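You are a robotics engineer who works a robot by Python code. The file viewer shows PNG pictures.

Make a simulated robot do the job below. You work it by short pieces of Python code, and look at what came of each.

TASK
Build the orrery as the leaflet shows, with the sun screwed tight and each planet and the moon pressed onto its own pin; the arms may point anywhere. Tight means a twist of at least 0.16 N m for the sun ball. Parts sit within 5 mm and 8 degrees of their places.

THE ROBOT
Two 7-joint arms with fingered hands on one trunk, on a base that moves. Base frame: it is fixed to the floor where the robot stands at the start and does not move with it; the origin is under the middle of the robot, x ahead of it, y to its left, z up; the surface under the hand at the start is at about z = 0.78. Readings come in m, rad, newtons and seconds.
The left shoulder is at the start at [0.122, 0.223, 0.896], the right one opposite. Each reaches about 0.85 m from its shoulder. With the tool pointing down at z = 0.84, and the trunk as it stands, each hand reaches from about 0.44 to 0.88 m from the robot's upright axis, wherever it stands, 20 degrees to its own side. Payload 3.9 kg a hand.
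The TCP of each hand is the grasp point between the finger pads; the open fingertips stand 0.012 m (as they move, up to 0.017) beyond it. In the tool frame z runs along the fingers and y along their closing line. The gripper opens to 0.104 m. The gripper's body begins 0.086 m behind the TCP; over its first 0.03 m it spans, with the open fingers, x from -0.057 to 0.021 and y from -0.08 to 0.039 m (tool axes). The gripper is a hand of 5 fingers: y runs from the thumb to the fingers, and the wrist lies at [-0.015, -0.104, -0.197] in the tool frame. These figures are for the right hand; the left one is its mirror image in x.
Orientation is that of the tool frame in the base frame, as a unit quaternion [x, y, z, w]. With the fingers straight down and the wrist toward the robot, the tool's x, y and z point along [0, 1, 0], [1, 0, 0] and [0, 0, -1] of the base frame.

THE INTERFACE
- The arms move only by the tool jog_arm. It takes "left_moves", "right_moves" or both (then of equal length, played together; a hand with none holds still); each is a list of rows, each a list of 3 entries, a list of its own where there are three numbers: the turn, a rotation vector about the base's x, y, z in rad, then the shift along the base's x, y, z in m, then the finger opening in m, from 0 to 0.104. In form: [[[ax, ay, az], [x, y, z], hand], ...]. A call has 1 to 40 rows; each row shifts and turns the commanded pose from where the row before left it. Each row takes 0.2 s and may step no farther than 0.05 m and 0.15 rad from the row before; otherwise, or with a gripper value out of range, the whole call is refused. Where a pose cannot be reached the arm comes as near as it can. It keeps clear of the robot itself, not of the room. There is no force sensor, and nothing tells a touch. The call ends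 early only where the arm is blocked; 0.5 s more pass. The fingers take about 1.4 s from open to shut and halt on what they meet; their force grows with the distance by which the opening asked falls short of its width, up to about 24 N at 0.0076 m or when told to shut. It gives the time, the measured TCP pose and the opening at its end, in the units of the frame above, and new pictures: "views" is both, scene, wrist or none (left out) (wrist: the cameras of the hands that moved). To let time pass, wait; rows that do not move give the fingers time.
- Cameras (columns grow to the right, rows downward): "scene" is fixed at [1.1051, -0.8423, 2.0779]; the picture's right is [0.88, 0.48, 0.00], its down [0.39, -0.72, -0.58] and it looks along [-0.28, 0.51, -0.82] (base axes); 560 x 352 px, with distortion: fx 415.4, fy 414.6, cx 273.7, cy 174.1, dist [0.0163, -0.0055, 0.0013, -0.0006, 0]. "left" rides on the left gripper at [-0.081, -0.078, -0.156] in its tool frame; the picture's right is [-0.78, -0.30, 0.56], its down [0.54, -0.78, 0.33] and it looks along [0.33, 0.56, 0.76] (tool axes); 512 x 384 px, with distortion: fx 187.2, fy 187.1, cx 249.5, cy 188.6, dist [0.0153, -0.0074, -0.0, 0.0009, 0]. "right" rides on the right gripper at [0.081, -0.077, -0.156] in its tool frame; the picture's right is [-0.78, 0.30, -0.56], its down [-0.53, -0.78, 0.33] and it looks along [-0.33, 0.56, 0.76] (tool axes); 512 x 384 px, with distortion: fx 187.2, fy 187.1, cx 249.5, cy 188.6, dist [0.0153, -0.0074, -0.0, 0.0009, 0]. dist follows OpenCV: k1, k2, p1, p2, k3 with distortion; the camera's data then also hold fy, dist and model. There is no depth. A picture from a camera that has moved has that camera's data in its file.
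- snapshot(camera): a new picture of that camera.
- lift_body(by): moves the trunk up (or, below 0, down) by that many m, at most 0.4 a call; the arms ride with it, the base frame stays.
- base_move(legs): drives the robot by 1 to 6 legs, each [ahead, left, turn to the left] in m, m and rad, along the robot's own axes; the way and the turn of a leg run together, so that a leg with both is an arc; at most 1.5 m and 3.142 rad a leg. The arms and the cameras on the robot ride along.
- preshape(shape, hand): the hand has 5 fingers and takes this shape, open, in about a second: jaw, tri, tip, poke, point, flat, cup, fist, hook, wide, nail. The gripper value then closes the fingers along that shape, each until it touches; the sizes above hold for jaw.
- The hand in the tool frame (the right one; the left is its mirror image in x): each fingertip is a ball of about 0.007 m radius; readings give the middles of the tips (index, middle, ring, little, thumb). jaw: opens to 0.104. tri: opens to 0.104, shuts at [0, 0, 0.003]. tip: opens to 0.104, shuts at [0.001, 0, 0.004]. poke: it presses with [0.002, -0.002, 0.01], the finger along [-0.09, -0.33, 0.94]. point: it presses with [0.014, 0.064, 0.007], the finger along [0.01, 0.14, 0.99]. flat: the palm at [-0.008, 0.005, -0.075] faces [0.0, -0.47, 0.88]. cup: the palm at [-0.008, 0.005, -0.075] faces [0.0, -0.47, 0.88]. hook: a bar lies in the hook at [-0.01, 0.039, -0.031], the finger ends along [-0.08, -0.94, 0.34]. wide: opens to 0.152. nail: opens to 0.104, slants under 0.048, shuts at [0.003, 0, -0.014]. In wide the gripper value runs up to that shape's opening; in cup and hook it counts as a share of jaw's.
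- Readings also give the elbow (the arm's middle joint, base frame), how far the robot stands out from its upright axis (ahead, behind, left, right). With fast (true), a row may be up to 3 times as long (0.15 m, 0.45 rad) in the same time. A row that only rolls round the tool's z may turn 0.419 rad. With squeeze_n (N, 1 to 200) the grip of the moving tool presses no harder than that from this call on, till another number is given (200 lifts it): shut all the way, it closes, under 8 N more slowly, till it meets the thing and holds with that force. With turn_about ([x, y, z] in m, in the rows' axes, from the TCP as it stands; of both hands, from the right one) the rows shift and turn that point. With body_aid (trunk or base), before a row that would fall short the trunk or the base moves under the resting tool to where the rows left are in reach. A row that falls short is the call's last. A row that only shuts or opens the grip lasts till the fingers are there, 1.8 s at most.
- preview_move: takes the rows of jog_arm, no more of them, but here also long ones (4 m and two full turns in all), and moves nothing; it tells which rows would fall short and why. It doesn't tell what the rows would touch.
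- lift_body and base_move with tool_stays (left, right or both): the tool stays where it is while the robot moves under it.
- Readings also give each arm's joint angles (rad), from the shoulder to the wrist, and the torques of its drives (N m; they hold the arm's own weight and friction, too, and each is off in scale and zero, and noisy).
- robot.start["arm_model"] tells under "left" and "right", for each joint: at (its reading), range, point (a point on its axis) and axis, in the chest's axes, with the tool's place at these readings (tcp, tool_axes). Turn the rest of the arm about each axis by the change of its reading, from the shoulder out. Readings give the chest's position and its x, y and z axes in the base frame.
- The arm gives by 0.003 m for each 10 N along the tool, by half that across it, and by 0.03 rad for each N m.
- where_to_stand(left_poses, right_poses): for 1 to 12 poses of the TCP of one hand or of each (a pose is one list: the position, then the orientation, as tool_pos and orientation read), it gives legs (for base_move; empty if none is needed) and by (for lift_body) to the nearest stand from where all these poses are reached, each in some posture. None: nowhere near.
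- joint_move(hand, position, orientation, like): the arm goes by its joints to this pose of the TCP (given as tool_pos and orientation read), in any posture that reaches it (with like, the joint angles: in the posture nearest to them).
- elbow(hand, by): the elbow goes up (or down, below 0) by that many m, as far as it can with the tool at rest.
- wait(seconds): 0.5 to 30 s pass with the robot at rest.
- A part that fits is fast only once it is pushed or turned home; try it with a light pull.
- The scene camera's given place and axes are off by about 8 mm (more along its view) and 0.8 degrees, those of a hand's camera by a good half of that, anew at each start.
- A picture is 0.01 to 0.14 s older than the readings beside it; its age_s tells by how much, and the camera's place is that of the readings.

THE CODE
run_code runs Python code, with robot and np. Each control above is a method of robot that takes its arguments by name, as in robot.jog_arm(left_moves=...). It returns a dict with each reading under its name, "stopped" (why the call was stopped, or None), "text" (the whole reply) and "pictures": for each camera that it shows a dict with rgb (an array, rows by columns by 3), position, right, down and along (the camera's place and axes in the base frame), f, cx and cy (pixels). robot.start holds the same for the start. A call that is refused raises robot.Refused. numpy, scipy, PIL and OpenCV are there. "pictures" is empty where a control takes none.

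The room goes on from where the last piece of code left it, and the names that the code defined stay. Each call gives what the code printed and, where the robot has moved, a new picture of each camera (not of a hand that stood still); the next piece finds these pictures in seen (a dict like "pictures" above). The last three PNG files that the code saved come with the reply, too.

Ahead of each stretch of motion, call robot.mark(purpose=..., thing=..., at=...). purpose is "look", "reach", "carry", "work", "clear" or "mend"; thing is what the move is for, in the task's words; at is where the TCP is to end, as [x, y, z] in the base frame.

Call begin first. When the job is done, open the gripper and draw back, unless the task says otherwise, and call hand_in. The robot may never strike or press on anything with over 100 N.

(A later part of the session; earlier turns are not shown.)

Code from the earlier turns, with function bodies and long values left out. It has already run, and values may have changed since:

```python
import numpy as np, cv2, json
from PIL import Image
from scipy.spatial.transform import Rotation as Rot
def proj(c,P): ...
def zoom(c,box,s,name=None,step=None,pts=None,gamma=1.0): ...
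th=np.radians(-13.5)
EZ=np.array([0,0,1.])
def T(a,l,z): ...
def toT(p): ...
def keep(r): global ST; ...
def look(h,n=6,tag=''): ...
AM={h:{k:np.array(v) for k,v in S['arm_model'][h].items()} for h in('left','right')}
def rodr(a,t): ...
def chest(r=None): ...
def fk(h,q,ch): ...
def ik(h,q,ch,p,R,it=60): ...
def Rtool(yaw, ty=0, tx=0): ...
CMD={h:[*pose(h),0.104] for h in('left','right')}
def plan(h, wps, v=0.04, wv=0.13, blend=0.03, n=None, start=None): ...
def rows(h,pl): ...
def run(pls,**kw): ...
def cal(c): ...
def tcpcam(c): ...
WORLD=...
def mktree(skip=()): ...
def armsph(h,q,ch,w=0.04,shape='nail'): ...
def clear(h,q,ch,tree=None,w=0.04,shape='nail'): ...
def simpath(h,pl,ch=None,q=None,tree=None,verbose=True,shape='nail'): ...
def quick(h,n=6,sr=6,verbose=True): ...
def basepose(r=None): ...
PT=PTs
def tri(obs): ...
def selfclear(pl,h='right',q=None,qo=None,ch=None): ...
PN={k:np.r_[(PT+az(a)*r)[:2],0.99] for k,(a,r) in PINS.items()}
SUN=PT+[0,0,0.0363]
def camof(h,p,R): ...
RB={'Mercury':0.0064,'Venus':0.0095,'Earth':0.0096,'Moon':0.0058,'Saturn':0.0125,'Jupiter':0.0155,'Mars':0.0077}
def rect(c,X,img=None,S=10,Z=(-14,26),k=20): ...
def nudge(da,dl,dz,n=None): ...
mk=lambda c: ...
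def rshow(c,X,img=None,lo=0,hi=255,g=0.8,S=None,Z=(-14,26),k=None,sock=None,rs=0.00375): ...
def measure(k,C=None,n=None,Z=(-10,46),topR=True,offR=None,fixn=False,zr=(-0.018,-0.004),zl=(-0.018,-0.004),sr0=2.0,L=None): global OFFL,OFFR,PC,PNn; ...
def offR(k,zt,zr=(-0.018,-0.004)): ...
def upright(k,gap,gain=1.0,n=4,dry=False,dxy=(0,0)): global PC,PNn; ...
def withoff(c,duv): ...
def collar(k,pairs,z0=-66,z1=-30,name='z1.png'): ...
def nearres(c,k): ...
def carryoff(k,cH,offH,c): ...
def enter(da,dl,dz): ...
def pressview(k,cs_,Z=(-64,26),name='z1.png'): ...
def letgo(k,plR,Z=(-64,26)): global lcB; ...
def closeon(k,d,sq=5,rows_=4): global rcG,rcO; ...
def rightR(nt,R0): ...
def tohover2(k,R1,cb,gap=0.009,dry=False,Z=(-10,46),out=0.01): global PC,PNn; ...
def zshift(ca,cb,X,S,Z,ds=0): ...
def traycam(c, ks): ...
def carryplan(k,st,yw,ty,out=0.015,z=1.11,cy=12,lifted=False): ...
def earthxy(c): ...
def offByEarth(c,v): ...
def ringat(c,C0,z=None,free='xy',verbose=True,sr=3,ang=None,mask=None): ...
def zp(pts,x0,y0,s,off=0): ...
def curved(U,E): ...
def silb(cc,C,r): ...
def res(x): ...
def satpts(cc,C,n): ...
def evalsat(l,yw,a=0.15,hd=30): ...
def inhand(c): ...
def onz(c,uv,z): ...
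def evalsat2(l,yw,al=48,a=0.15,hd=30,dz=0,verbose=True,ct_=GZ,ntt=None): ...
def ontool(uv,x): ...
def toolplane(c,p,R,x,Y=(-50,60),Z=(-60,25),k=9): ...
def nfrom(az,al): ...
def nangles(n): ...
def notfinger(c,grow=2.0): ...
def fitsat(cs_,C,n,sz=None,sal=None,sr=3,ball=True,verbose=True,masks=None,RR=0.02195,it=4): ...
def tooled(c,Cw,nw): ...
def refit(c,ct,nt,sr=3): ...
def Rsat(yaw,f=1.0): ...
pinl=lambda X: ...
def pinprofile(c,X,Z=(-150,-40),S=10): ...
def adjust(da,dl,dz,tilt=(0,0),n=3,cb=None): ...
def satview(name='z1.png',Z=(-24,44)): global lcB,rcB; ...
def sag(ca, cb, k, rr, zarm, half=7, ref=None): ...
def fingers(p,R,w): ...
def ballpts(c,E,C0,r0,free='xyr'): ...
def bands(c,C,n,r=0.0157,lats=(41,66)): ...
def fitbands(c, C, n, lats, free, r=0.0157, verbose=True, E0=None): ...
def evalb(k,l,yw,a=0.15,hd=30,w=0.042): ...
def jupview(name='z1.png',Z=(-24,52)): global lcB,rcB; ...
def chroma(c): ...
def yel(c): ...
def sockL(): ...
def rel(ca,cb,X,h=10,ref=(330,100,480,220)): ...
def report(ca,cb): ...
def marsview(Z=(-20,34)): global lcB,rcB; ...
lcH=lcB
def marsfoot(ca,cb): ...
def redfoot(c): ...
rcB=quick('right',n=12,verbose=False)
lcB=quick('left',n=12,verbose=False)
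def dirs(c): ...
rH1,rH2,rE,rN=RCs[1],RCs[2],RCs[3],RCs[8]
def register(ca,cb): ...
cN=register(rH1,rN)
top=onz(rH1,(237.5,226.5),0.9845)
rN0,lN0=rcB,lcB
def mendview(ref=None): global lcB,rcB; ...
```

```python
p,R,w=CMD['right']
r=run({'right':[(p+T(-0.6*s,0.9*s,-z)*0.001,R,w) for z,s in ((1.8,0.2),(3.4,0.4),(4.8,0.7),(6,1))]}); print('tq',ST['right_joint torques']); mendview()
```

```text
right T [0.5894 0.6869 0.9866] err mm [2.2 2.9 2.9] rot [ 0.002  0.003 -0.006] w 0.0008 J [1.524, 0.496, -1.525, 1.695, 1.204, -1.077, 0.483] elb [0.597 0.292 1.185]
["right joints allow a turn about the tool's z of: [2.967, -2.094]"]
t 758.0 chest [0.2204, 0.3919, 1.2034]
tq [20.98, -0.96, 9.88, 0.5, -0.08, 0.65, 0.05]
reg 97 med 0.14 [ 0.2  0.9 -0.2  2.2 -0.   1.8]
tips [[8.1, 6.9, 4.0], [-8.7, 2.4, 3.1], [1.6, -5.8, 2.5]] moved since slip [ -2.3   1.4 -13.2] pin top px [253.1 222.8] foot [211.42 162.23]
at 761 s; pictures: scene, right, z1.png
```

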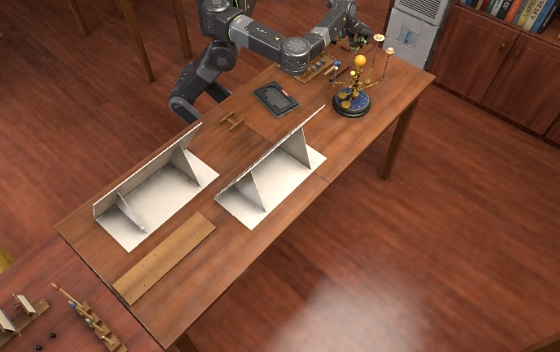

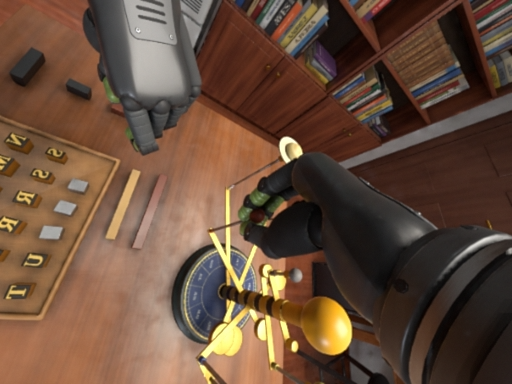

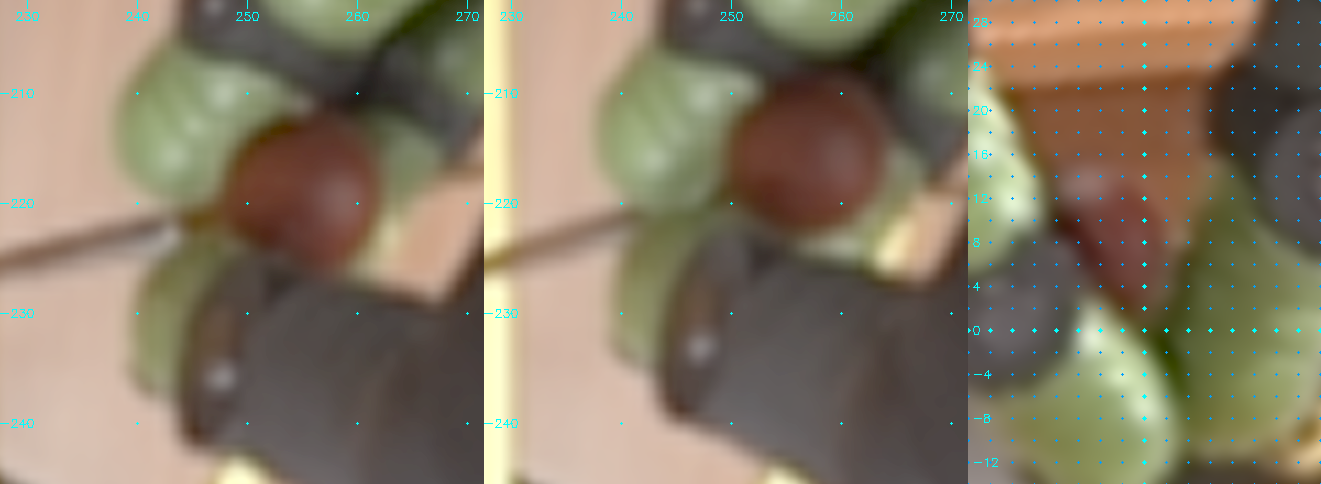

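```python
mendview(); X=PN['Mars']
Image.fromarray(np.hstack([rshow(c,X,None,0,190,0.7,S=20,Z=(-50,30),k=10) for c in (lcH,lcB)]+[cv2.resize(zoom(rcB,(192,200,272,250),10,None,10,gamma=0.6),(800,801))])).save('z2.png')
```

```text
reg 97 med 0.14 [ 0.4  1.  -0.1  2.7 -0.6  1.9]
code405:4: RuntimeWarning: invalid value encountered in scalar divide
  f=c['rgbf'][155:166,205:218]; w_=np.clip(60-f[...,1],0,None)*(f[...,0]>f[...,2]+25); yy,xx=np.mgrid[155:166,205:218]; return np.round([(w_*xx).sum()/w_.sum(),(w_*yy).sum()/w_.sum()],2)
tips [[8.1, 6.9, 4.0], [-8.7, 2.4, 3.1], [1.6, -5.8, 2.5]] moved since slip [ -2.7   1.5 -13.2] pin top px [253.2 222.8] foot [nan nan]
at 766 s; pictures: z1.png, z2.png
```

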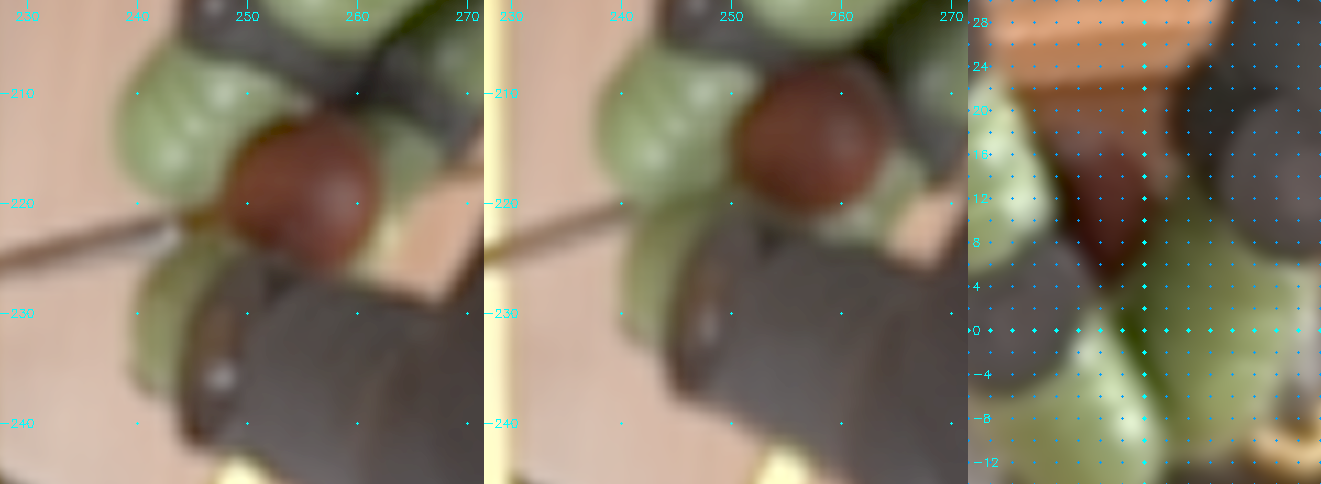

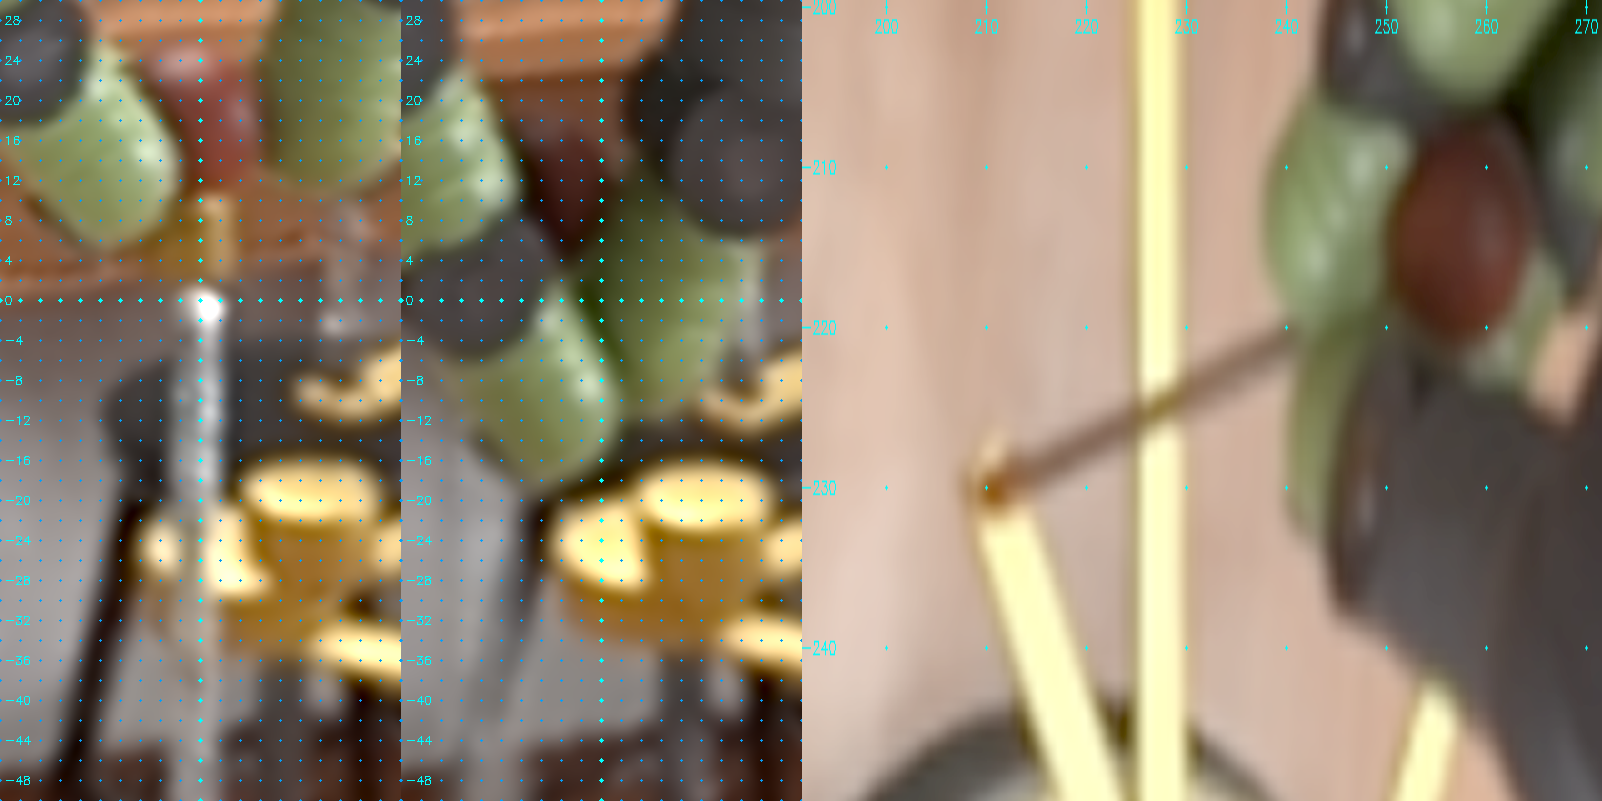

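```python
p,R,w=CMD['right']
r=run({'right':[(p,R,0.026)]})
rcB=quick('right',n=8,verbose=False); lcB=quick('left',n=8,verbose=False)
Image.fromarray(np.hstack([rshow(lcB,X,None,0,190,0.7,S=26,Z=(-50,30),k=10),cv2.resize(zoom(rcB,(192,185,287,265),10,None,10,gamma=0.6),(950,801))])).save('z2.png')
```

```text
right T [0.5891 0.6872 0.9864] err mm [1.9 3.2 2.7] rot [ 0.002  0.003 -0.006] w 0.025 J [1.524, 0.496, -1.525, 1.693, 1.203, -1.077, 0.483] elb [0.593 0.292 1.189]
["right joints allow a turn about the tool's z of: [2.967, -2.094]"]
t 766.6 chest [0.2204, 0.392, 1.2033]
at 767 s; pictures: scene, right, z2.png
```

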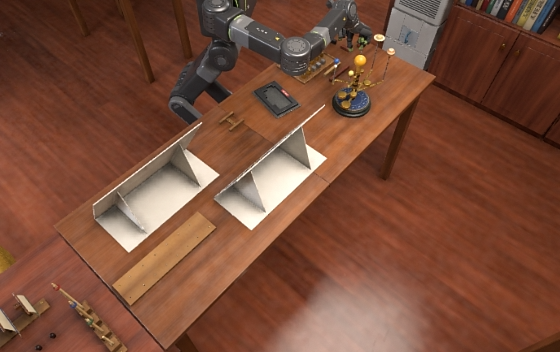

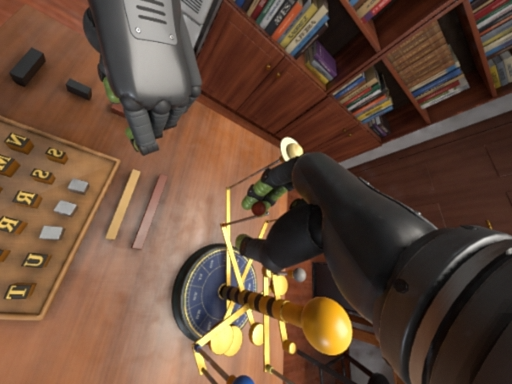

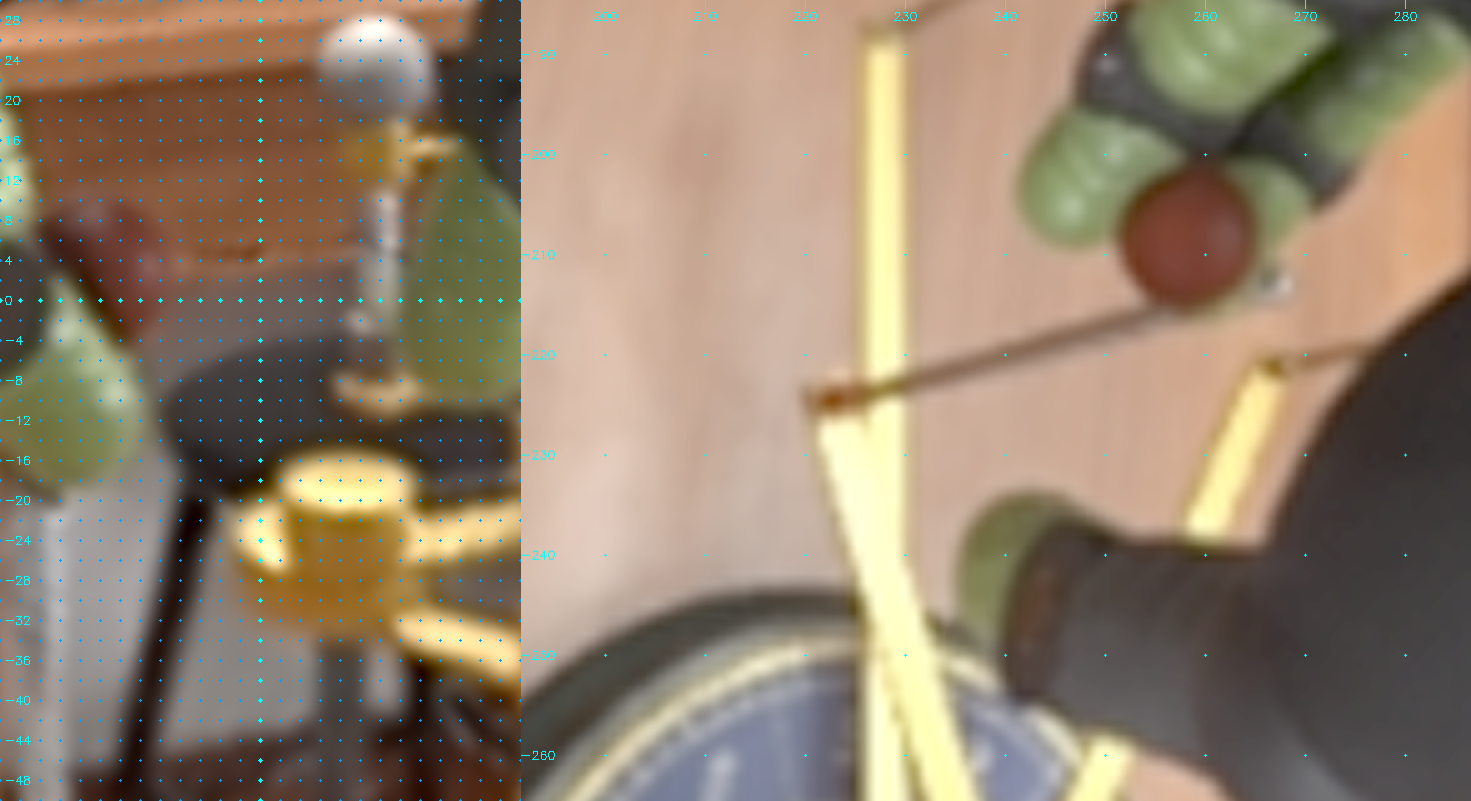

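```python
rcB=quick('right',n=10,verbose=False); lcB=quick('left',n=10,verbose=False); scC=look('scene',4); print(ST['clock'],np.round(1000*rcB['tips'][[0,1,4]],1).tolist())
Image.fromarray(np.hstack([rshow(lcB,X+rect(lcB,X,S=1,Z=(0,1))[3]*-0.018,None,0,190,0.65,S=26,Z=(-40,30),k=12),zoom(rcB,(235,185,285,235),16.82,None,10,gamma=0.55)[:841]])).save('z2.png')
Image.fromarray(np.hstack([rcB['rgb'],lcB['rgb']])).save('z1.png')
```

```text
766.6 [[8.9, 19.7, 4.7], [-9.0, 20.2, 4.1], [0.5, -21.1, 2.9]]
at 767 s; pictures: z2.png, z1.png
```

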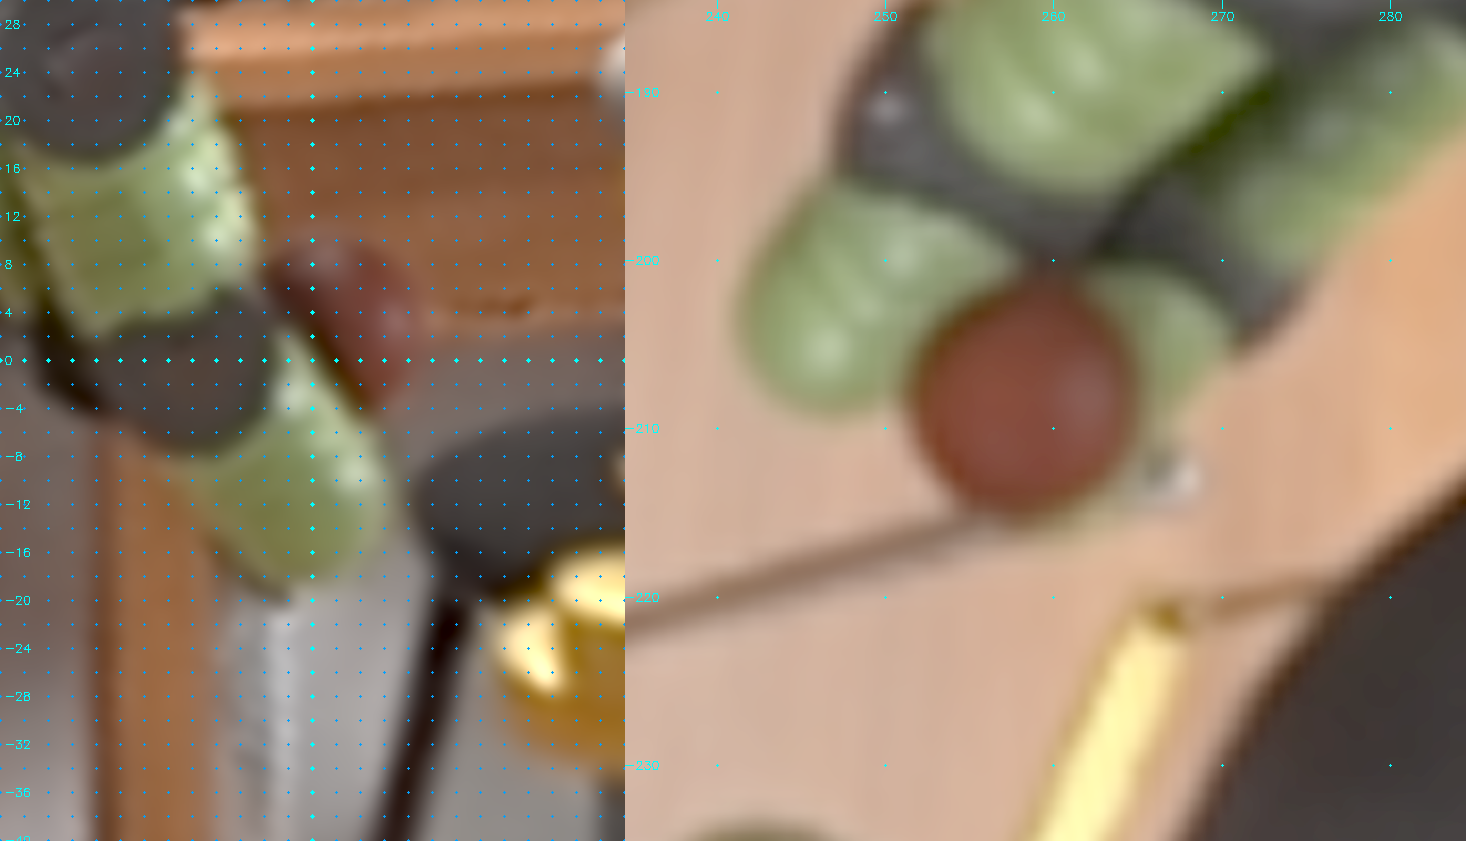

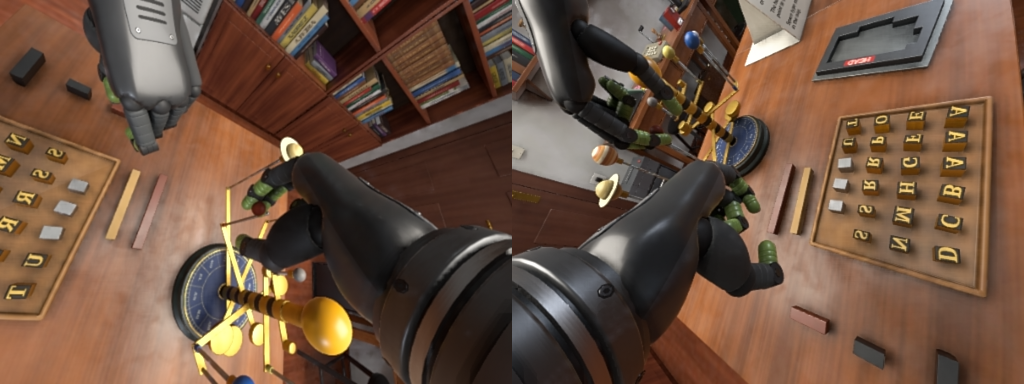

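```python
p,R=tcpcam(rcB); cR=cal(rcB); cL=cal(lcB); eL=rect(lcB,X,S=1,Z=(0,1))[3]; Xs=X-0.018*eL; eS=rect(lcB,Xs,S=1,Z=(0,1))[3]; dS_=rect(lcB,Xs,S=1,Z=(0,1))[4]
uL=proj(cL,Xs+eS*0.0012+EZ*0.0026)
E=zp([(908,400),(935,320),(1045,280),(1120,330),(1138,410),(1100,495),(1020,525),(945,495)],235,185,16.82,624)
Cb,rs=tri([(rcB,E.mean(0)*0+np.array([258.2,208.3])),(lcB,uL)]); print('ball',toT(Cb),rs,'tool',np.round(1000*(Cb-p)@R,1)); ballpts(rcB,E,Cb,0.0076,free='xyr')
foot=onz(rcB,(222.6,224.4),0.8745); tp=onz(rcB,(266.5,212.6),0.9845); v=toT(tp-PT); print('foot',toT(foot),'top',toT(tp),'az',np.degrees(np.arctan2(v[1],v[0])),'r',np.hypot(*v[:2]),'top in tool',np.round(1000*(tp-p)@R,1),'foot in tool',np.round(1000*(foot-p)@R,1))
def lview(Q):
    v=Q-cL['position']; t=((Xs-cL['position'])@dS_)/(v@dS_); W=(cL['position']+t*v-Xs)*1000; return np.round([W@eS,W[2]],1)
for nm,tq in zip(('index','middle','thumb'),rcB['tips'][[0,1,4]]): print(nm,lview(p+R@tq),np.round(proj(cR,p+R@tq),1))
print('pin top in left view',lview(tp),'shaft',lview(tp-[0,0,0.03]))
f=lcB['rgbf']; Image.fromarray(np.hstack([rshow(lcB,Xs,None,10,140,0.8,S=22,Z=(-30,16),k=16),rshow(lcB,Xs,(f[...,0]-f[...,2])/(f[...,0]+f[...,2]+10),-0.05,0.7,1,S=22,Z=(-30,16),k=16)])).save('z1.png')
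Image.fromarray(np.hstack([zoom(rcB,(238,190,278,226),18,None,10,gamma=0.8),zoom((255*np.clip((rcB['rgbf']-30)/110,0,1)).astype(np.uint8),(238,190,278,226),18,None,10)])).save('z2.png')
```

```text
ball [0.5927 0.7022 0.9878] [array([ 0.13, -0.11]), array([ 0.15, -0.04])] tool [-2.3 17.1 -4.6]
ball [0.5926 0.702  0.9878] r 0.0075 res [-0.3  0.   0.2  0.1 -0.3  0.   0.2  0.1] tool [-2.3 16.9 -4.5]
foot [0.6101 0.7018 0.8745] top [0.6069 0.7016 0.9845] az 120.95762082538357 r 0.1147227674903137 top in tool [-16.   20.4  -0.7] foot in tool [-12.8  27.8 109.1]
index [  0.1 -11.6] [246.  203.4]
middle [-1.7 -3.8] [259.1 210.8]
thumb [40.7 -2.9] [241.6 241.9]
pin top in left view [-2.6  3.3] shaft [ -2.6 -25.7]
at 767 s; pictures: z1.png, z2.png
```

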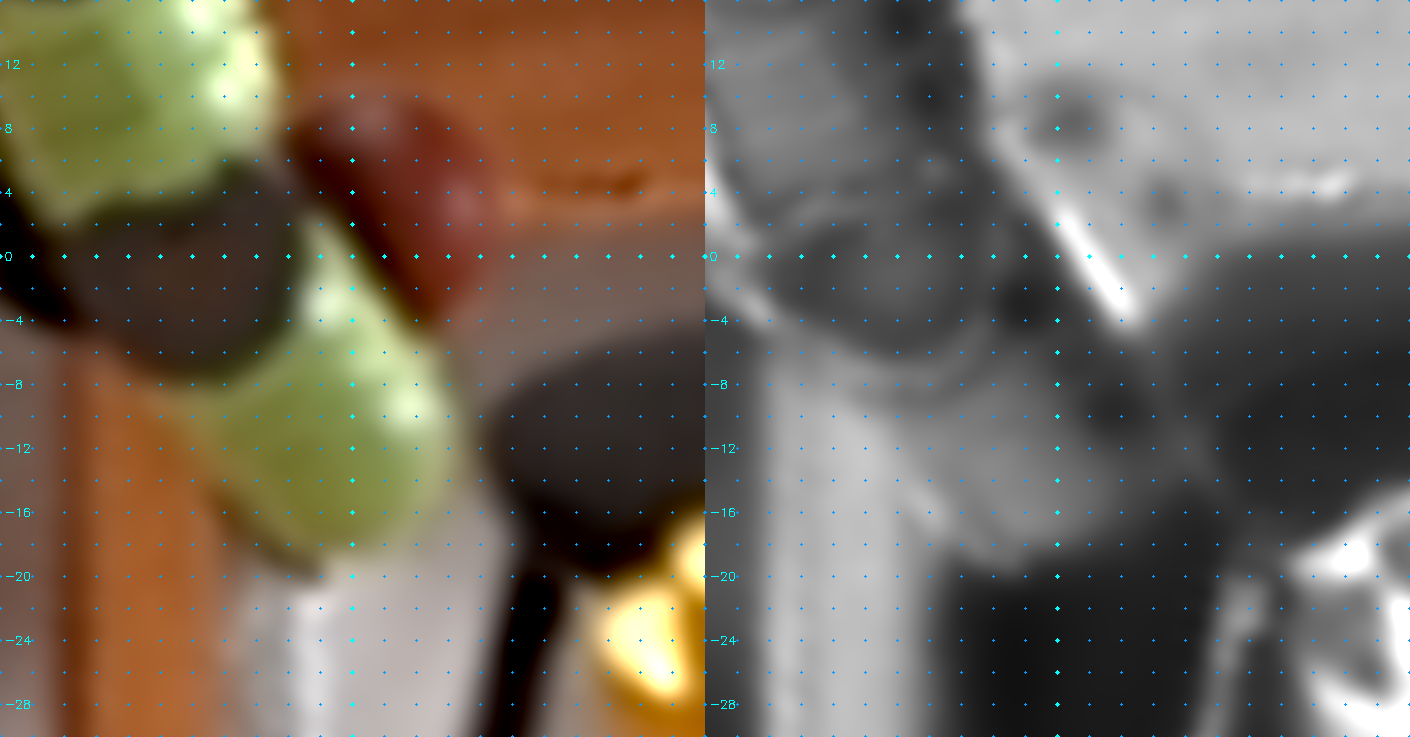

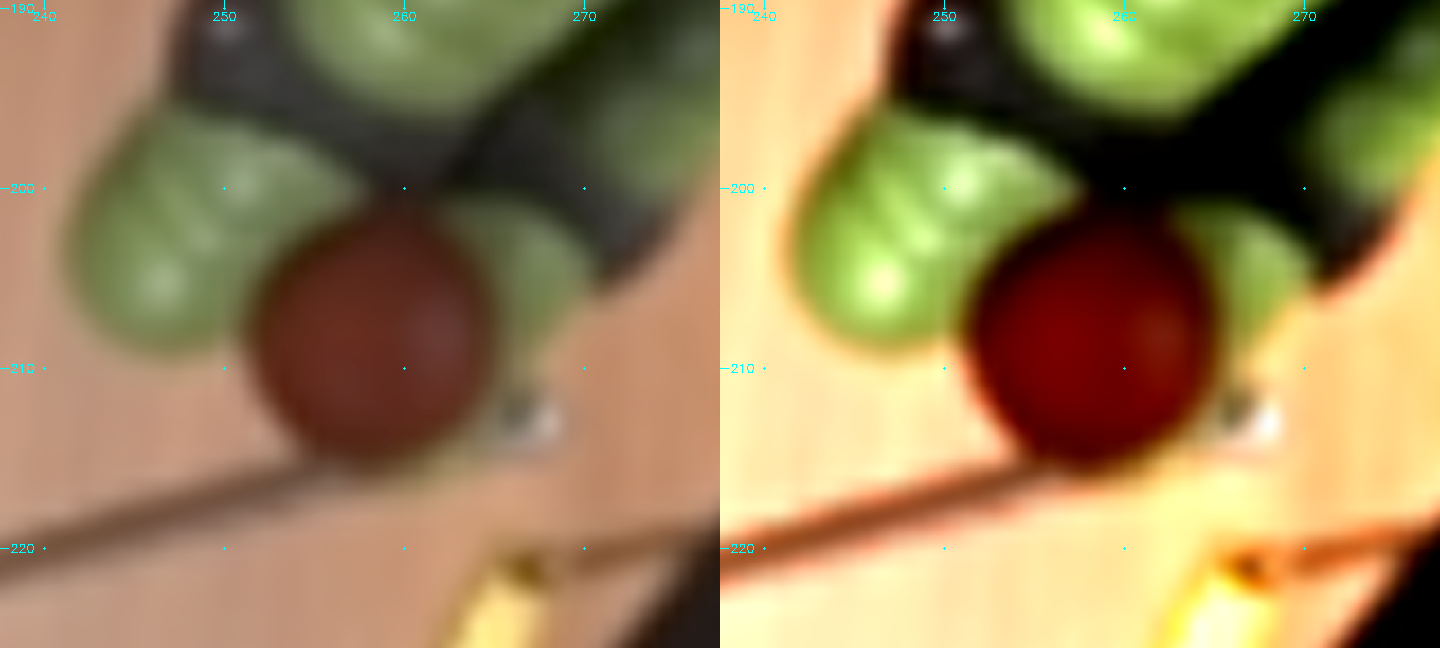

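```python
rW,lW=rcB,lcB
allp=np.array([PN[q]+[0,0,RB[q]] for q in PN]+[SUN])
zoom(rcB,(170,120,370,384),4,'z1.png',20,pts=proj(cal(rcB),allp)); zoom(lcB,(70,0,270,230),4.6,'z2.png',20,pts=proj(cal(lcB),allp))
print(list(PN)); print(np.round(proj(cal(rcB),allp),1)); print(np.round(proj(cal(lcB),allp),1))
```

```text
['Saturn', 'Jupiter', 'Mars', 'Earth', 'Moon', 'Venus', 'Mercury']
[[291.1 154.2]
 [334.2 207.1]
 [257.6 223.1]
 [250.1 418.8]
 [262.2 441.3]
 [322.  395.2]
 [295.6 276.8]
 [325.  323.7]]
[[ 97.7 188.2]
 [ 92.8 154.4]
 [147.1 117.7]
 [180.7  35.2]
 [180.6  33.4]
 [153.2  55. ]
 [141.6  99. ]
 [132.3  71.7]]
at 767 s; pictures: z1.png, z2.png
```

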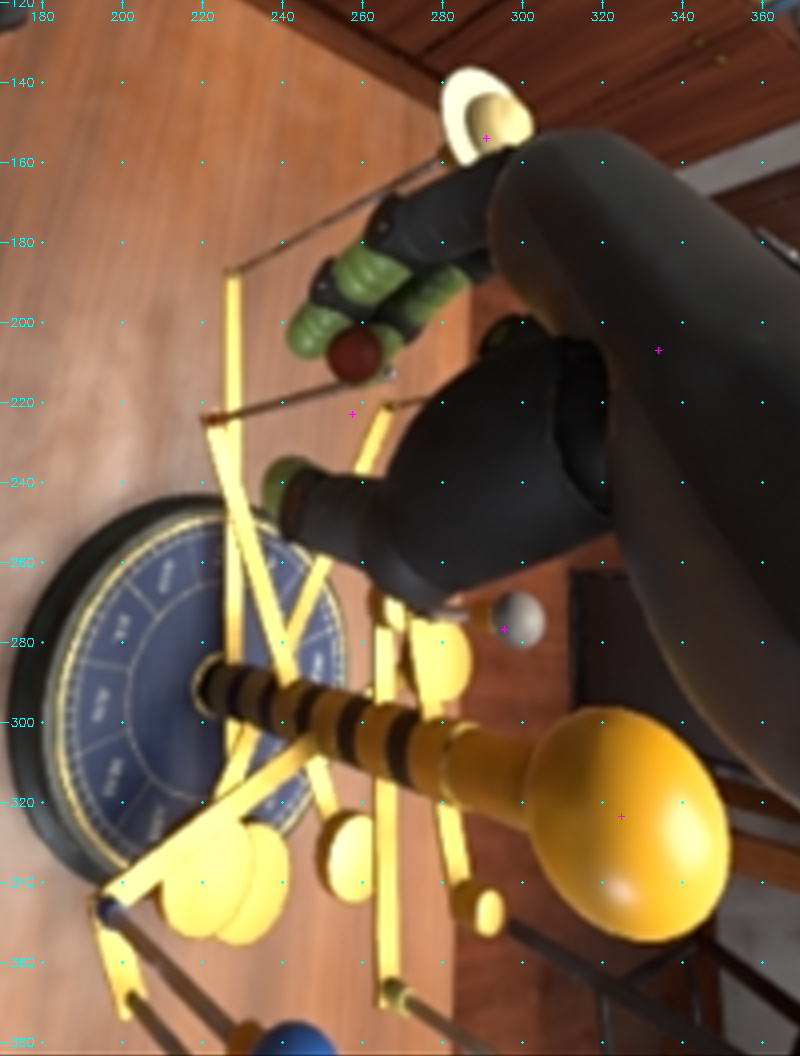

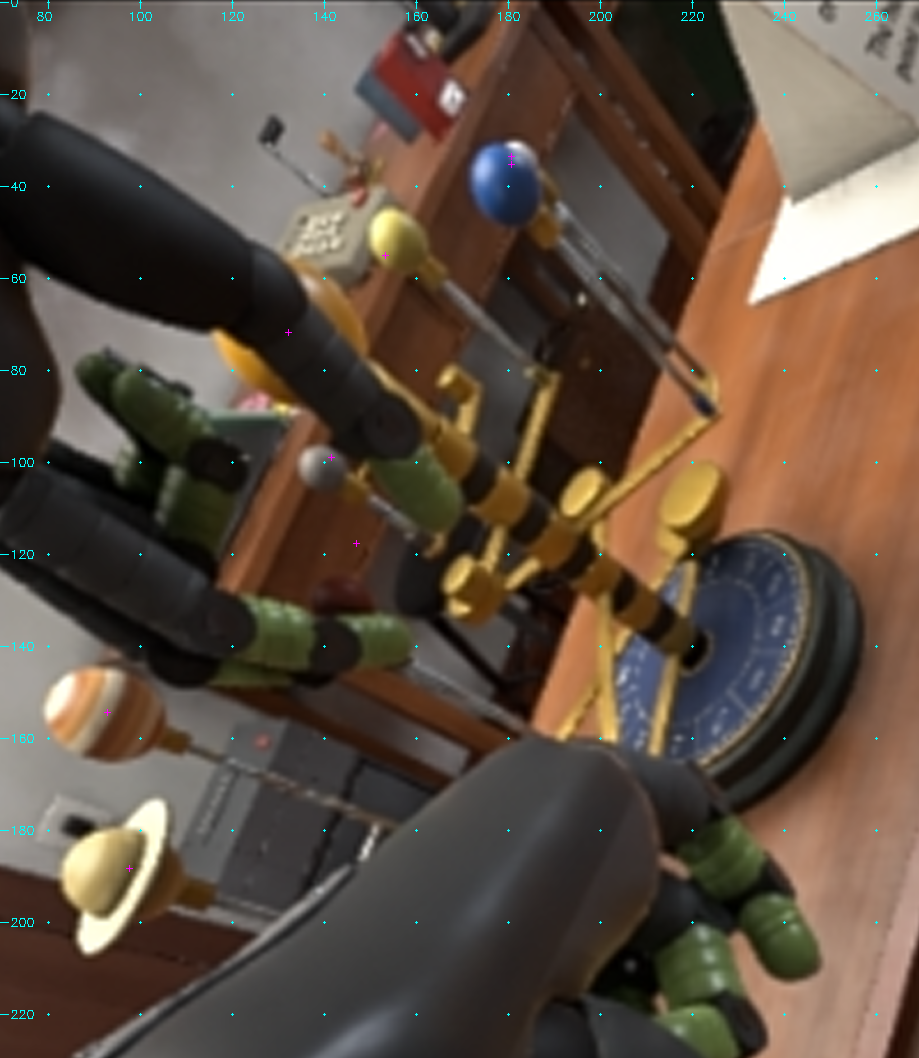

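```python
def azof(Q): v=toT(Q-PT); return np.degrees(np.arctan2(v[1],v[0])),np.hypot(*v[:2])
def turn(q,d,keys):
    Rz=rodr([0,0,1],np.radians(d)); c0=np.r_[PT[:2],0]
    for q_ in q: PN[q_]=c0+Rz@(PN[q_]-c0)
    for kk in keys: WORLD[kk]=c0+(WORLD[kk]-c0)@Rz.T
def bestturn(q,obs):
    c0=np.r_[PT[:2],0]; ds=np.arange(-25,25,0.1); er=[sum(np.linalg.norm(proj(cal(c),c0+rodr([0,0,1],np.radians(d))@(PN[q]+[0,0,RB[q]]-c0))-np.array(u))**2 for c,u in obs) for d in ds]; return round(ds[np.argmin(er)],1),round(min(er)**.5,1)
for q,obs in (('Mercury',[(rcB,(299,274)),(lcB,(139.5,101))]),('Venus',[(lcB,(156,51.2))]),('Earth',[(lcB,(179.5,39.3))]),('Saturn',[(lcB,(96.5,190))]),('Jupiter',[(lcB,(92,154.7))])): print(q,azof(PN[q]),bestturn(q,obs))
print(azof(PN['Mars']),azof(tp),azof(foot))
```

```text
Mercury (np.float64(115.38406128504828), np.float64(0.04100381752814191)) (np.float64(-8.7), np.float64(1.0))
Venus (np.float64(-74.88007401615891), np.float64(0.06326591252896162)) (np.float64(-9.6), np.float64(0.9))
Earth (np.float64(-138.51611431567312), np.float64(0.08941093802873376)) (np.float64(-10.5), np.float64(1.9))
Saturn (np.float64(100.93694420745052), np.float64(0.18471150259915076)) (np.float64(-1.6), np.float64(1.4))
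Jupiter (np.float64(69.27613611408086), np.float64(0.14101958609907933)) (np.float64(-0.2), np.float64(0.9))
(np.float64(132.4873835992834), np.float64(0.11134784212196543)) (np.float64(120.95762082538357), np.float64(0.1147227674903137)) (np.float64(119.48074568634372), np.float64(0.11329246676185255))
at 767 s; pictures: none, as the robot has not moved
```

```python
turn(['Mercury'],-8.7,['pinMercury','bMercury']); turn(['Venus'],-9.6,['pinVenus','bVenus']); turn(['Earth','Moon'],-10.5,['pinEarth','bEarth','pinMoon','bMoon']); turn(['Saturn'],-1.6,['pinSaturn','bSaturn']); turn(['Mars'],-12.3,['pinMars']); OT=mktree()
print(toT(PN['Mars']))
cw=np.array([-0.001,0.016,-0.006]); nw=np.array([0.0,0.57,0.82]); nw/=np.linalg.norm(nw)
def evalw(yw,dl=0,al=35,w=0.026):
    b,h_=basepose(); st_=(toT(b)[0],toT(b)[1]+dl,np.degrees(h_-th)); ch=chest(); ch=(ch[0]+T(0,dl,0),ch[1]); X=PN['Mars']
    n_=np.array([0,np.sin(np.radians(al)),np.cos(np.radians(al))]); R=rightR(n_,Rtool(yw)); p=X+[0,0,0.0077]-R@cw; cR=camof('right',p+[0,0,0.009],R); cLp=cal(lcB)['position']+T(0,dl,0)
    q=np.array(ST['right_joint angles']); p0,R0,_,_=fk('right',q,ch); lo,hi=AM['right']['range'].T; ml=9
    for pp,RR,w_ in plan('right',[(np.r_[p0[:2],1.05],None,0.02),(p+[0,0,0.04],R,0.02),(p,R,0.02)],start=(p0,R0,0.02)): q,e=ik('right',q,ch,pp,RR,30); ml=min(ml,np.minimum(q-lo,hi-q).min())
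    mm=np.minimum(q-lo,hi-q); tr=mktree(('pinMars',))
    cl={kk:int(v*1000) for kk,v in clear('right',q,ch,tr,w,'tri').items() if v<0.06}
    So=armsph('left',np.array(ST['left_joint angles']),ch,0.03,'nail'); Sr=armsph('right',q,ch,0.03,'tri'); sc=min((np.linalg.norm(P[:,None]-P2[None],axis=2).min()-r1-r2,k1,k2) for k1,(P,r1) in Sr.items() for k2,(P2,r2) in So.items())
    f=lambda c:(lambda d:(np.degrees(np.arctan2(d[1],d[0]))%360,np.degrees(np.arcsin(d[2]/np.linalg.norm(d)))))(toT(c-X))
    print('dl',dl,'yaw',yw,'ik %.4f lim %.2f j%d path %.2f'%(e,mm.min(),mm.argmin()+1,ml),cl,'self %d'%(sc[0]*1000),'L %.0f %.0f'%f(cLp),'R %.0f %.0f'%f(cR['position']),np.round(q,2))
for dl in (0,-0.05):
    for yw_ in (-25,-10,5,20,35,50,75,100,125,140,157): evalw(yw_,dl)
```

```text
[0.6099 0.6994 0.9838]
dl 0 yaw -25 ik 0.0000 lim 0.36 j6 path 0.31 {'tips': 24, 'curl': 24, 'body': 27} self 90 L 161 17 R 59 67 [ 1.57  0.21 -1.48  1.18  1.49 -1.65  1.93]
dl 0 yaw -10 ik 0.0000 lim 0.38 j6 path 0.34 {'tips': 32, 'curl': 19, 'body': 29} self 94 L 161 17 R 74 67 [ 1.58  0.21 -1.51  1.16  1.51 -1.63  1.66]
dl 0 yaw 5 ik 0.0000 lim 0.40 j6 path 0.36 {'tips': 40, 'curl': 20, 'body': 37} self 101 L 161 17 R 89 67 [ 1.59  0.2  -1.53  1.13  1.52 -1.61  1.38]
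dl 0 yaw 20 ik 0.0000 lim 0.42 j6 path 0.38 {'tips': 35, 'curl': 27, 'body': 49} self 109 L 161 17 R 104 67 [ 1.6   0.18 -1.54  1.1   1.54 -1.59  1.1 ]
dl 0 yaw 35 ik 0.0000 lim 0.43 j6 path 0.40 {'tips': 26, 'curl': 34, 'body': 47} self 115 L 161 17 R 119 67 [ 1.61  0.16 -1.55  1.07  1.55 -1.57  0.82]
dl 0 yaw 50 ik 0.0000 lim 0.45 j6 path 0.42 {'tips': 20, 'curl': 37, 'body': 42} self 115 L 161 17 R 134 67 [ 1.62  0.15 -1.56  1.04  1.57 -1.56  0.55]
dl 0 yaw 75 ik 0.0000 lim 0.46 j6 path 0.44 {'tips': 20, 'curl': 33, 'body': 41} self 107 L 161 17 R 159 67 [ 1.62  0.12 -1.58  1.    1.6  -1.55  0.11]
dl 0 yaw 100 ik 0.0000 lim 0.46 j6 path 0.43 {'tips': 22, 'curl': 23, 'body': 37} self 90 L 161 17 R 184 67 [ 1.63  0.1  -1.58  0.98  1.62 -1.55 -0.33]
dl 0 yaw 125 ik 0.0000 lim 0.45 j6 path 0.42 {'tips': 24, 'curl': 17, 'body': 38} self 81 L 161 17 R 209 67 [ 1.63  0.09 -1.58  0.99  1.63 -1.55 -0.74]
dl 0 yaw 140 ik 0.0000 lim 0.45 j6 path 0.41 {'tips': 25, 'curl': 20, 'body': 45} self 80 L 161 17 R 224 67 [ 1.62  0.09 -1.58  1.01  1.63 -1.56 -0.99]
dl 0 yaw 157 ik 0.0000 lim 0.44 j6 path 0.39 {'tips': 31, 'curl': 30, 'body': 54} self 76 L 161 17 R 241 67 [ 1.62  0.1  -1.58  1.04  1.64 -1.57 -1.27]
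dl -0.05 yaw -25 ik 0.0000 lim 0.37 j6 path 0.32 {'tips': 24, 'curl': 24, 'body': 27} self 66 L 171 17 R 59 67 [ 1.58  0.02 -1.48  0.9   1.47 -1.64  1.84]
dl -0.05 yaw -10 ik 0.0000 lim 0.39 j6 path 0.34 {'tips': 32, 'curl': 19, 'body': 29} self 66 L 171 17 R 74 67 [ 1.59  0.01 -1.5   0.86  1.49 -1.62  1.56]
dl -0.05 yaw 5 ik 0.0000 lim 0.40 j2 path 0.37 {'tips': 40, 'curl': 20, 'body': 37} self 70 L 171 17 R 89 67 [ 1.6  -0.   -1.52  0.82  1.51 -1.6   1.27]
dl -0.05 yaw 20 ik 0.0000 lim 0.38 j2 path 0.38 {'tips': 35, 'curl': 27, 'body': 49} self 76 L 171 17 R 104 67 [ 1.6  -0.02 -1.54  0.78  1.53 -1.58  0.99]
dl -0.05 yaw 35 ik 0.0000 lim 0.35 j2 path 0.35 {'tips': 26, 'curl': 34, 'body': 47} self 85 L 171 17 R 119 67 [ 1.61 -0.05 -1.55  0.73  1.55 -1.57  0.7 ]
dl -0.05 yaw 50 ik 0.0000 lim 0.33 j2 path 0.33 {'tips': 20, 'curl': 37, 'body': 42} self 91 L 171 17 R 134 67 [ 1.61 -0.07 -1.56  0.69  1.56 -1.56  0.42]
dl -0.05 yaw 75 ik 0.0000 lim 0.29 j2 path 0.29 {'tips': 20, 'curl': 33, 'body': 41} self 90 L 171 17 R 159 67 [ 1.62 -0.11 -1.57  0.62  1.59 -1.55 -0.04]
dl -0.05 yaw 100 ik 0.0000 lim 0.26 j2 path 0.26 {'tips': 22, 'curl': 23, 'body': 37} self 78 L 171 17 R 184 67 [ 1.62 -0.14 -1.58  0.59  1.62 -1.56 -0.48]
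dl -0.05 yaw 125 ik 0.0000 lim 0.25 j2 path 0.25 {'tips': 24, 'curl': 17, 'body': 38} self 63 L 171 17 R 209 67 [ 1.62 -0.15 -1.58  0.6   1.63 -1.56 -0.9 ]
dl -0.05 yaw 140 ik 0.0000 lim 0.26 j2 path 0.26 {'tips': 25, 'curl': 20, 'body': 45} self 58 L 171 17 R 224 67 [ 1.62 -0.14 -1.58  0.63  1.63 -1.57 -1.14]
dl -0.05 yaw 157 ik 0.0000 lim 0.27 j2 path 0.27 {'tips': 31, 'curl': 30, 'body': 54} self 58 L 171 17 R 241 67 [ 1.62 -0.13 -1.58  0.67  1.63 -1.58 -1.41]
at 767 s; pictures: none, as the robot has not moved
```

```python
p,R,w=CMD['right']; c0=p+R@cw; cLp=cal(lcB)['position']
Rup=rightR(nw,R); Bk=np.r_[(PN['Mars']+T(-0.015,0.02,0))[:2],1.09]; dv=cLp-Bk; dv[2]=0; dv/=np.linalg.norm(dv)
nl=-EZ*np.cos(np.radians(20))+dv*np.sin(np.radians(20)); rv=np.cross(-EZ,nl); Rl=Rot.from_rotvec(rv/np.linalg.norm(rv)*np.radians(20)).as_matrix()@Rup
print('left px',np.round(proj(cal(lcB),Bk)),'dist',np.linalg.norm(cLp-Bk))
def ballpath(K,n):
    # K: list of (ball position, R); smooth rows through them
    pl=plan('right',[(c,R_,None) for c,R_ in K[1:]],start=(K[0][0],K[0][1],w),v=0.018,wv=0.08,blend=0.01,n=n); return [(c-R_@cw,R_,w_) for c,R_,w_ in pl]
rv1=Rot.from_matrix(Rup@R.T).as_rotvec(); Rf=lambda f:Rot.from_rotvec(rv1*f).as_matrix()@R
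pl=ballpath([(c0,R),(c0+R[:,0]*0.004+[0,0,0.014],Rf(0.2)),(c0+R[:,0]*0.008+[0,0,0.05],Rf(0.9)),(Bk,Rl)],14)
for q_ in pl: print(np.round(1000*toT(q_[0]+q_[1]@cw-c0),1),round(np.degrees(Rot.from_matrix(q_[1]@R.T).magnitude()),1),end=' | ')
print(); simpath('right',pl,tree=mktree(('pinMars',)),shape='tri'); selfclear(pl); rp=robot.preview_move(right_moves=rows('right',pl)); print(rp['text'].split('\n')[0])
```

```text
left px [16. 79.] dist 0.26642927278063483
[-1.1  0.3  3.8] 1.7 | [-3.   0.8 10.8] 5.0 | [-4.3  1.1 17.9] 8.9 | [-5.   1.3 24.2] 12.8 | [-5.7  1.5 30.5] 16.7 | [-6.3  1.7 36.7] 20.6 | [-7.   1.9 43. ] 24.5 | [-7.3  2.5 49.8] 28.0 | [-5.8  5.3 58.9] 29.7 | [-3.8  8.7 68.8] 31.2 | [-1.8 12.1 78.6] 33.1 | [ 0.2 15.5 88.4] 35.4 | [ 1.9 18.3 96.7] 37.5 | [  2.8  19.9 101.1] 38.7 | 
sim right 14 err 0.0000 lim 0.24(j6) tips:49 curl:47 body:76 [ 1.7  -0.02 -1.4   0.56  1.84 -1.77 -0.14] [0.535 0.447 1.243]
self (0.096, 'tips', 'body', array([0.58, 0.68, 1.01]))
every row is in reach
at 767 s; pictures: scene
```

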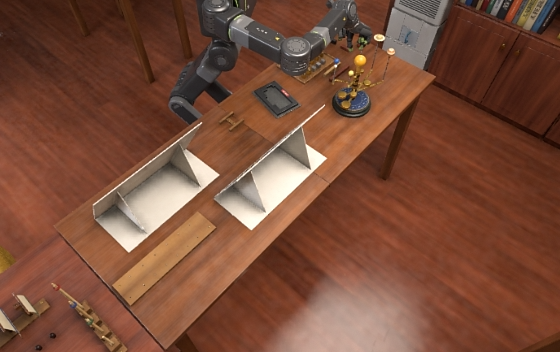

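```python
Bk=np.r_[(PN['Mars']+T(-0.012,0.018,0))[:2],1.072]; Rl=Rot.from_rotvec(rv/np.linalg.norm(rv)*np.radians(25)).as_matrix()@Rup
print('left px',np.round(proj(cal(lcB),Bk)))
pl=ballpath([(c0,R),(c0+R[:,0]*0.004+[0,0,0.014],Rf(0.2)),(c0+R[:,0]*0.008+[0,0,0.045],Rf(0.9)),(Bk,Rl)],14)
simpath('right',pl,tree=mktree(('pinMars',)),shape='tri')
robot.mark(purpose='mend',thing='Mars',at=[float(x) for x in pl[-1][0]])
r=run({'right':pl}); assert not r['stopped']
rcB=quick('right',n=10); lcB=quick('left',n=10); p,R=tcpcam(rcB); Bc=p+R@cw; print(np.round(1000*rcB['tips'][[0,1,4]],1).tolist())
Image.fromarray(np.hstack([rshow(lcB,Bc,None,0,200,0.65,S=24,Z=(-30,20),k=15),zoom(rcB,(235,185,285,235),15.02,None,10,gamma=0.55)[:751]])).save('z1.png')
```

```text
left px [45. 94.]
sim right 14 err 0.0001 lim 0.23(j6) tips:49 curl:48 body:76 [ 1.66 -0.03 -1.38  0.47  1.88 -1.78 -0.21] [0.534 0.452 1.229]
right T [0.5974 0.705  1.0764] err mm [2.7 3.9 0.4] rot [-0.003  0.001 -0.001] w 0.0252 J [1.656, -0.04, -1.342, 0.456, 1.838, -1.789, -0.206] elb [0.533 0.454 1.228]
["right joints allow a turn about the tool's z of: [1.396, 0.0]"]
t 769.8 chest [0.2206, 0.3934, 1.2039]
loc 15 med 0.13 [ 1.5 -0.3 -1.3 -0.1  2.7  0.2]
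loc 28 med 0.14 [-0.5 -0.1  0.1  1.3  3.6  1. ]
[[8.9, 19.7, 4.7], [-7.9, 20.0, 3.9], [0.5, -21.1, 2.9]]
at 770 s; pictures: scene, right, z1.png
```

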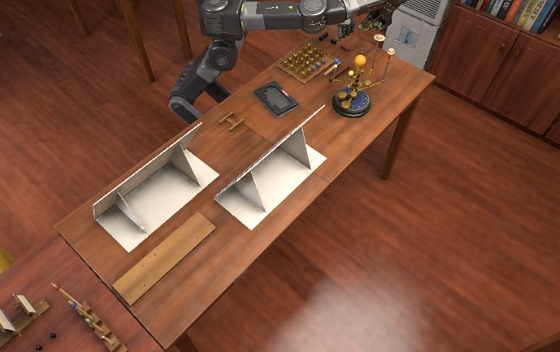

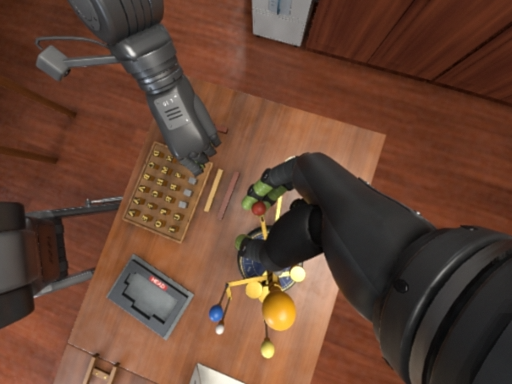

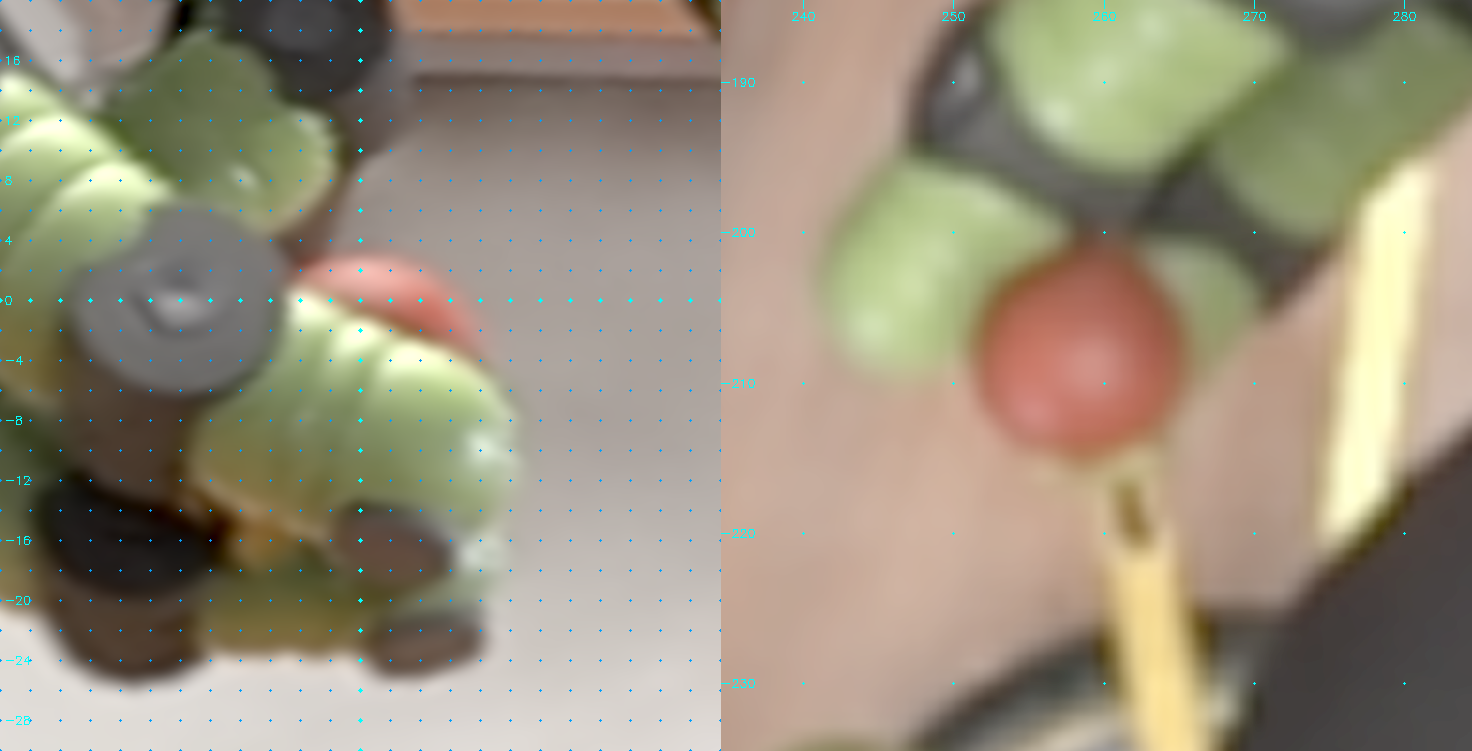

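```python
rL1,lL1=rcB,lcB
lcB=quick('left',n=24,verbose=False); f=lcB['rgbf']
Bm=Bc+rect(lcB,Bc,S=1,Z=(0,1))[3]*-0.006
Image.fromarray(np.hstack([rshow(lcB,Bm,None,0,130,0.7,S=16,Z=(-26,6),k=22),rshow(lcB,Bm,(f[...,0]-f[...,2])/(f[...,0]+f[...,2]+8),0,0.8,1,S=16,Z=(-26,6),k=22)])).save('z1.png')
uv=np.round(proj(cal(lcB),Bc)); zoom((255*np.clip(f/150,0,1)**0.7).astype(np.uint8),(uv[0]-12,uv[1]-20,uv[0]+52,uv[1]+44),14,'z2.png',10); print(uv)
```

```text
[41. 95.]
at 770 s; pictures: z1.png, z2.png
```

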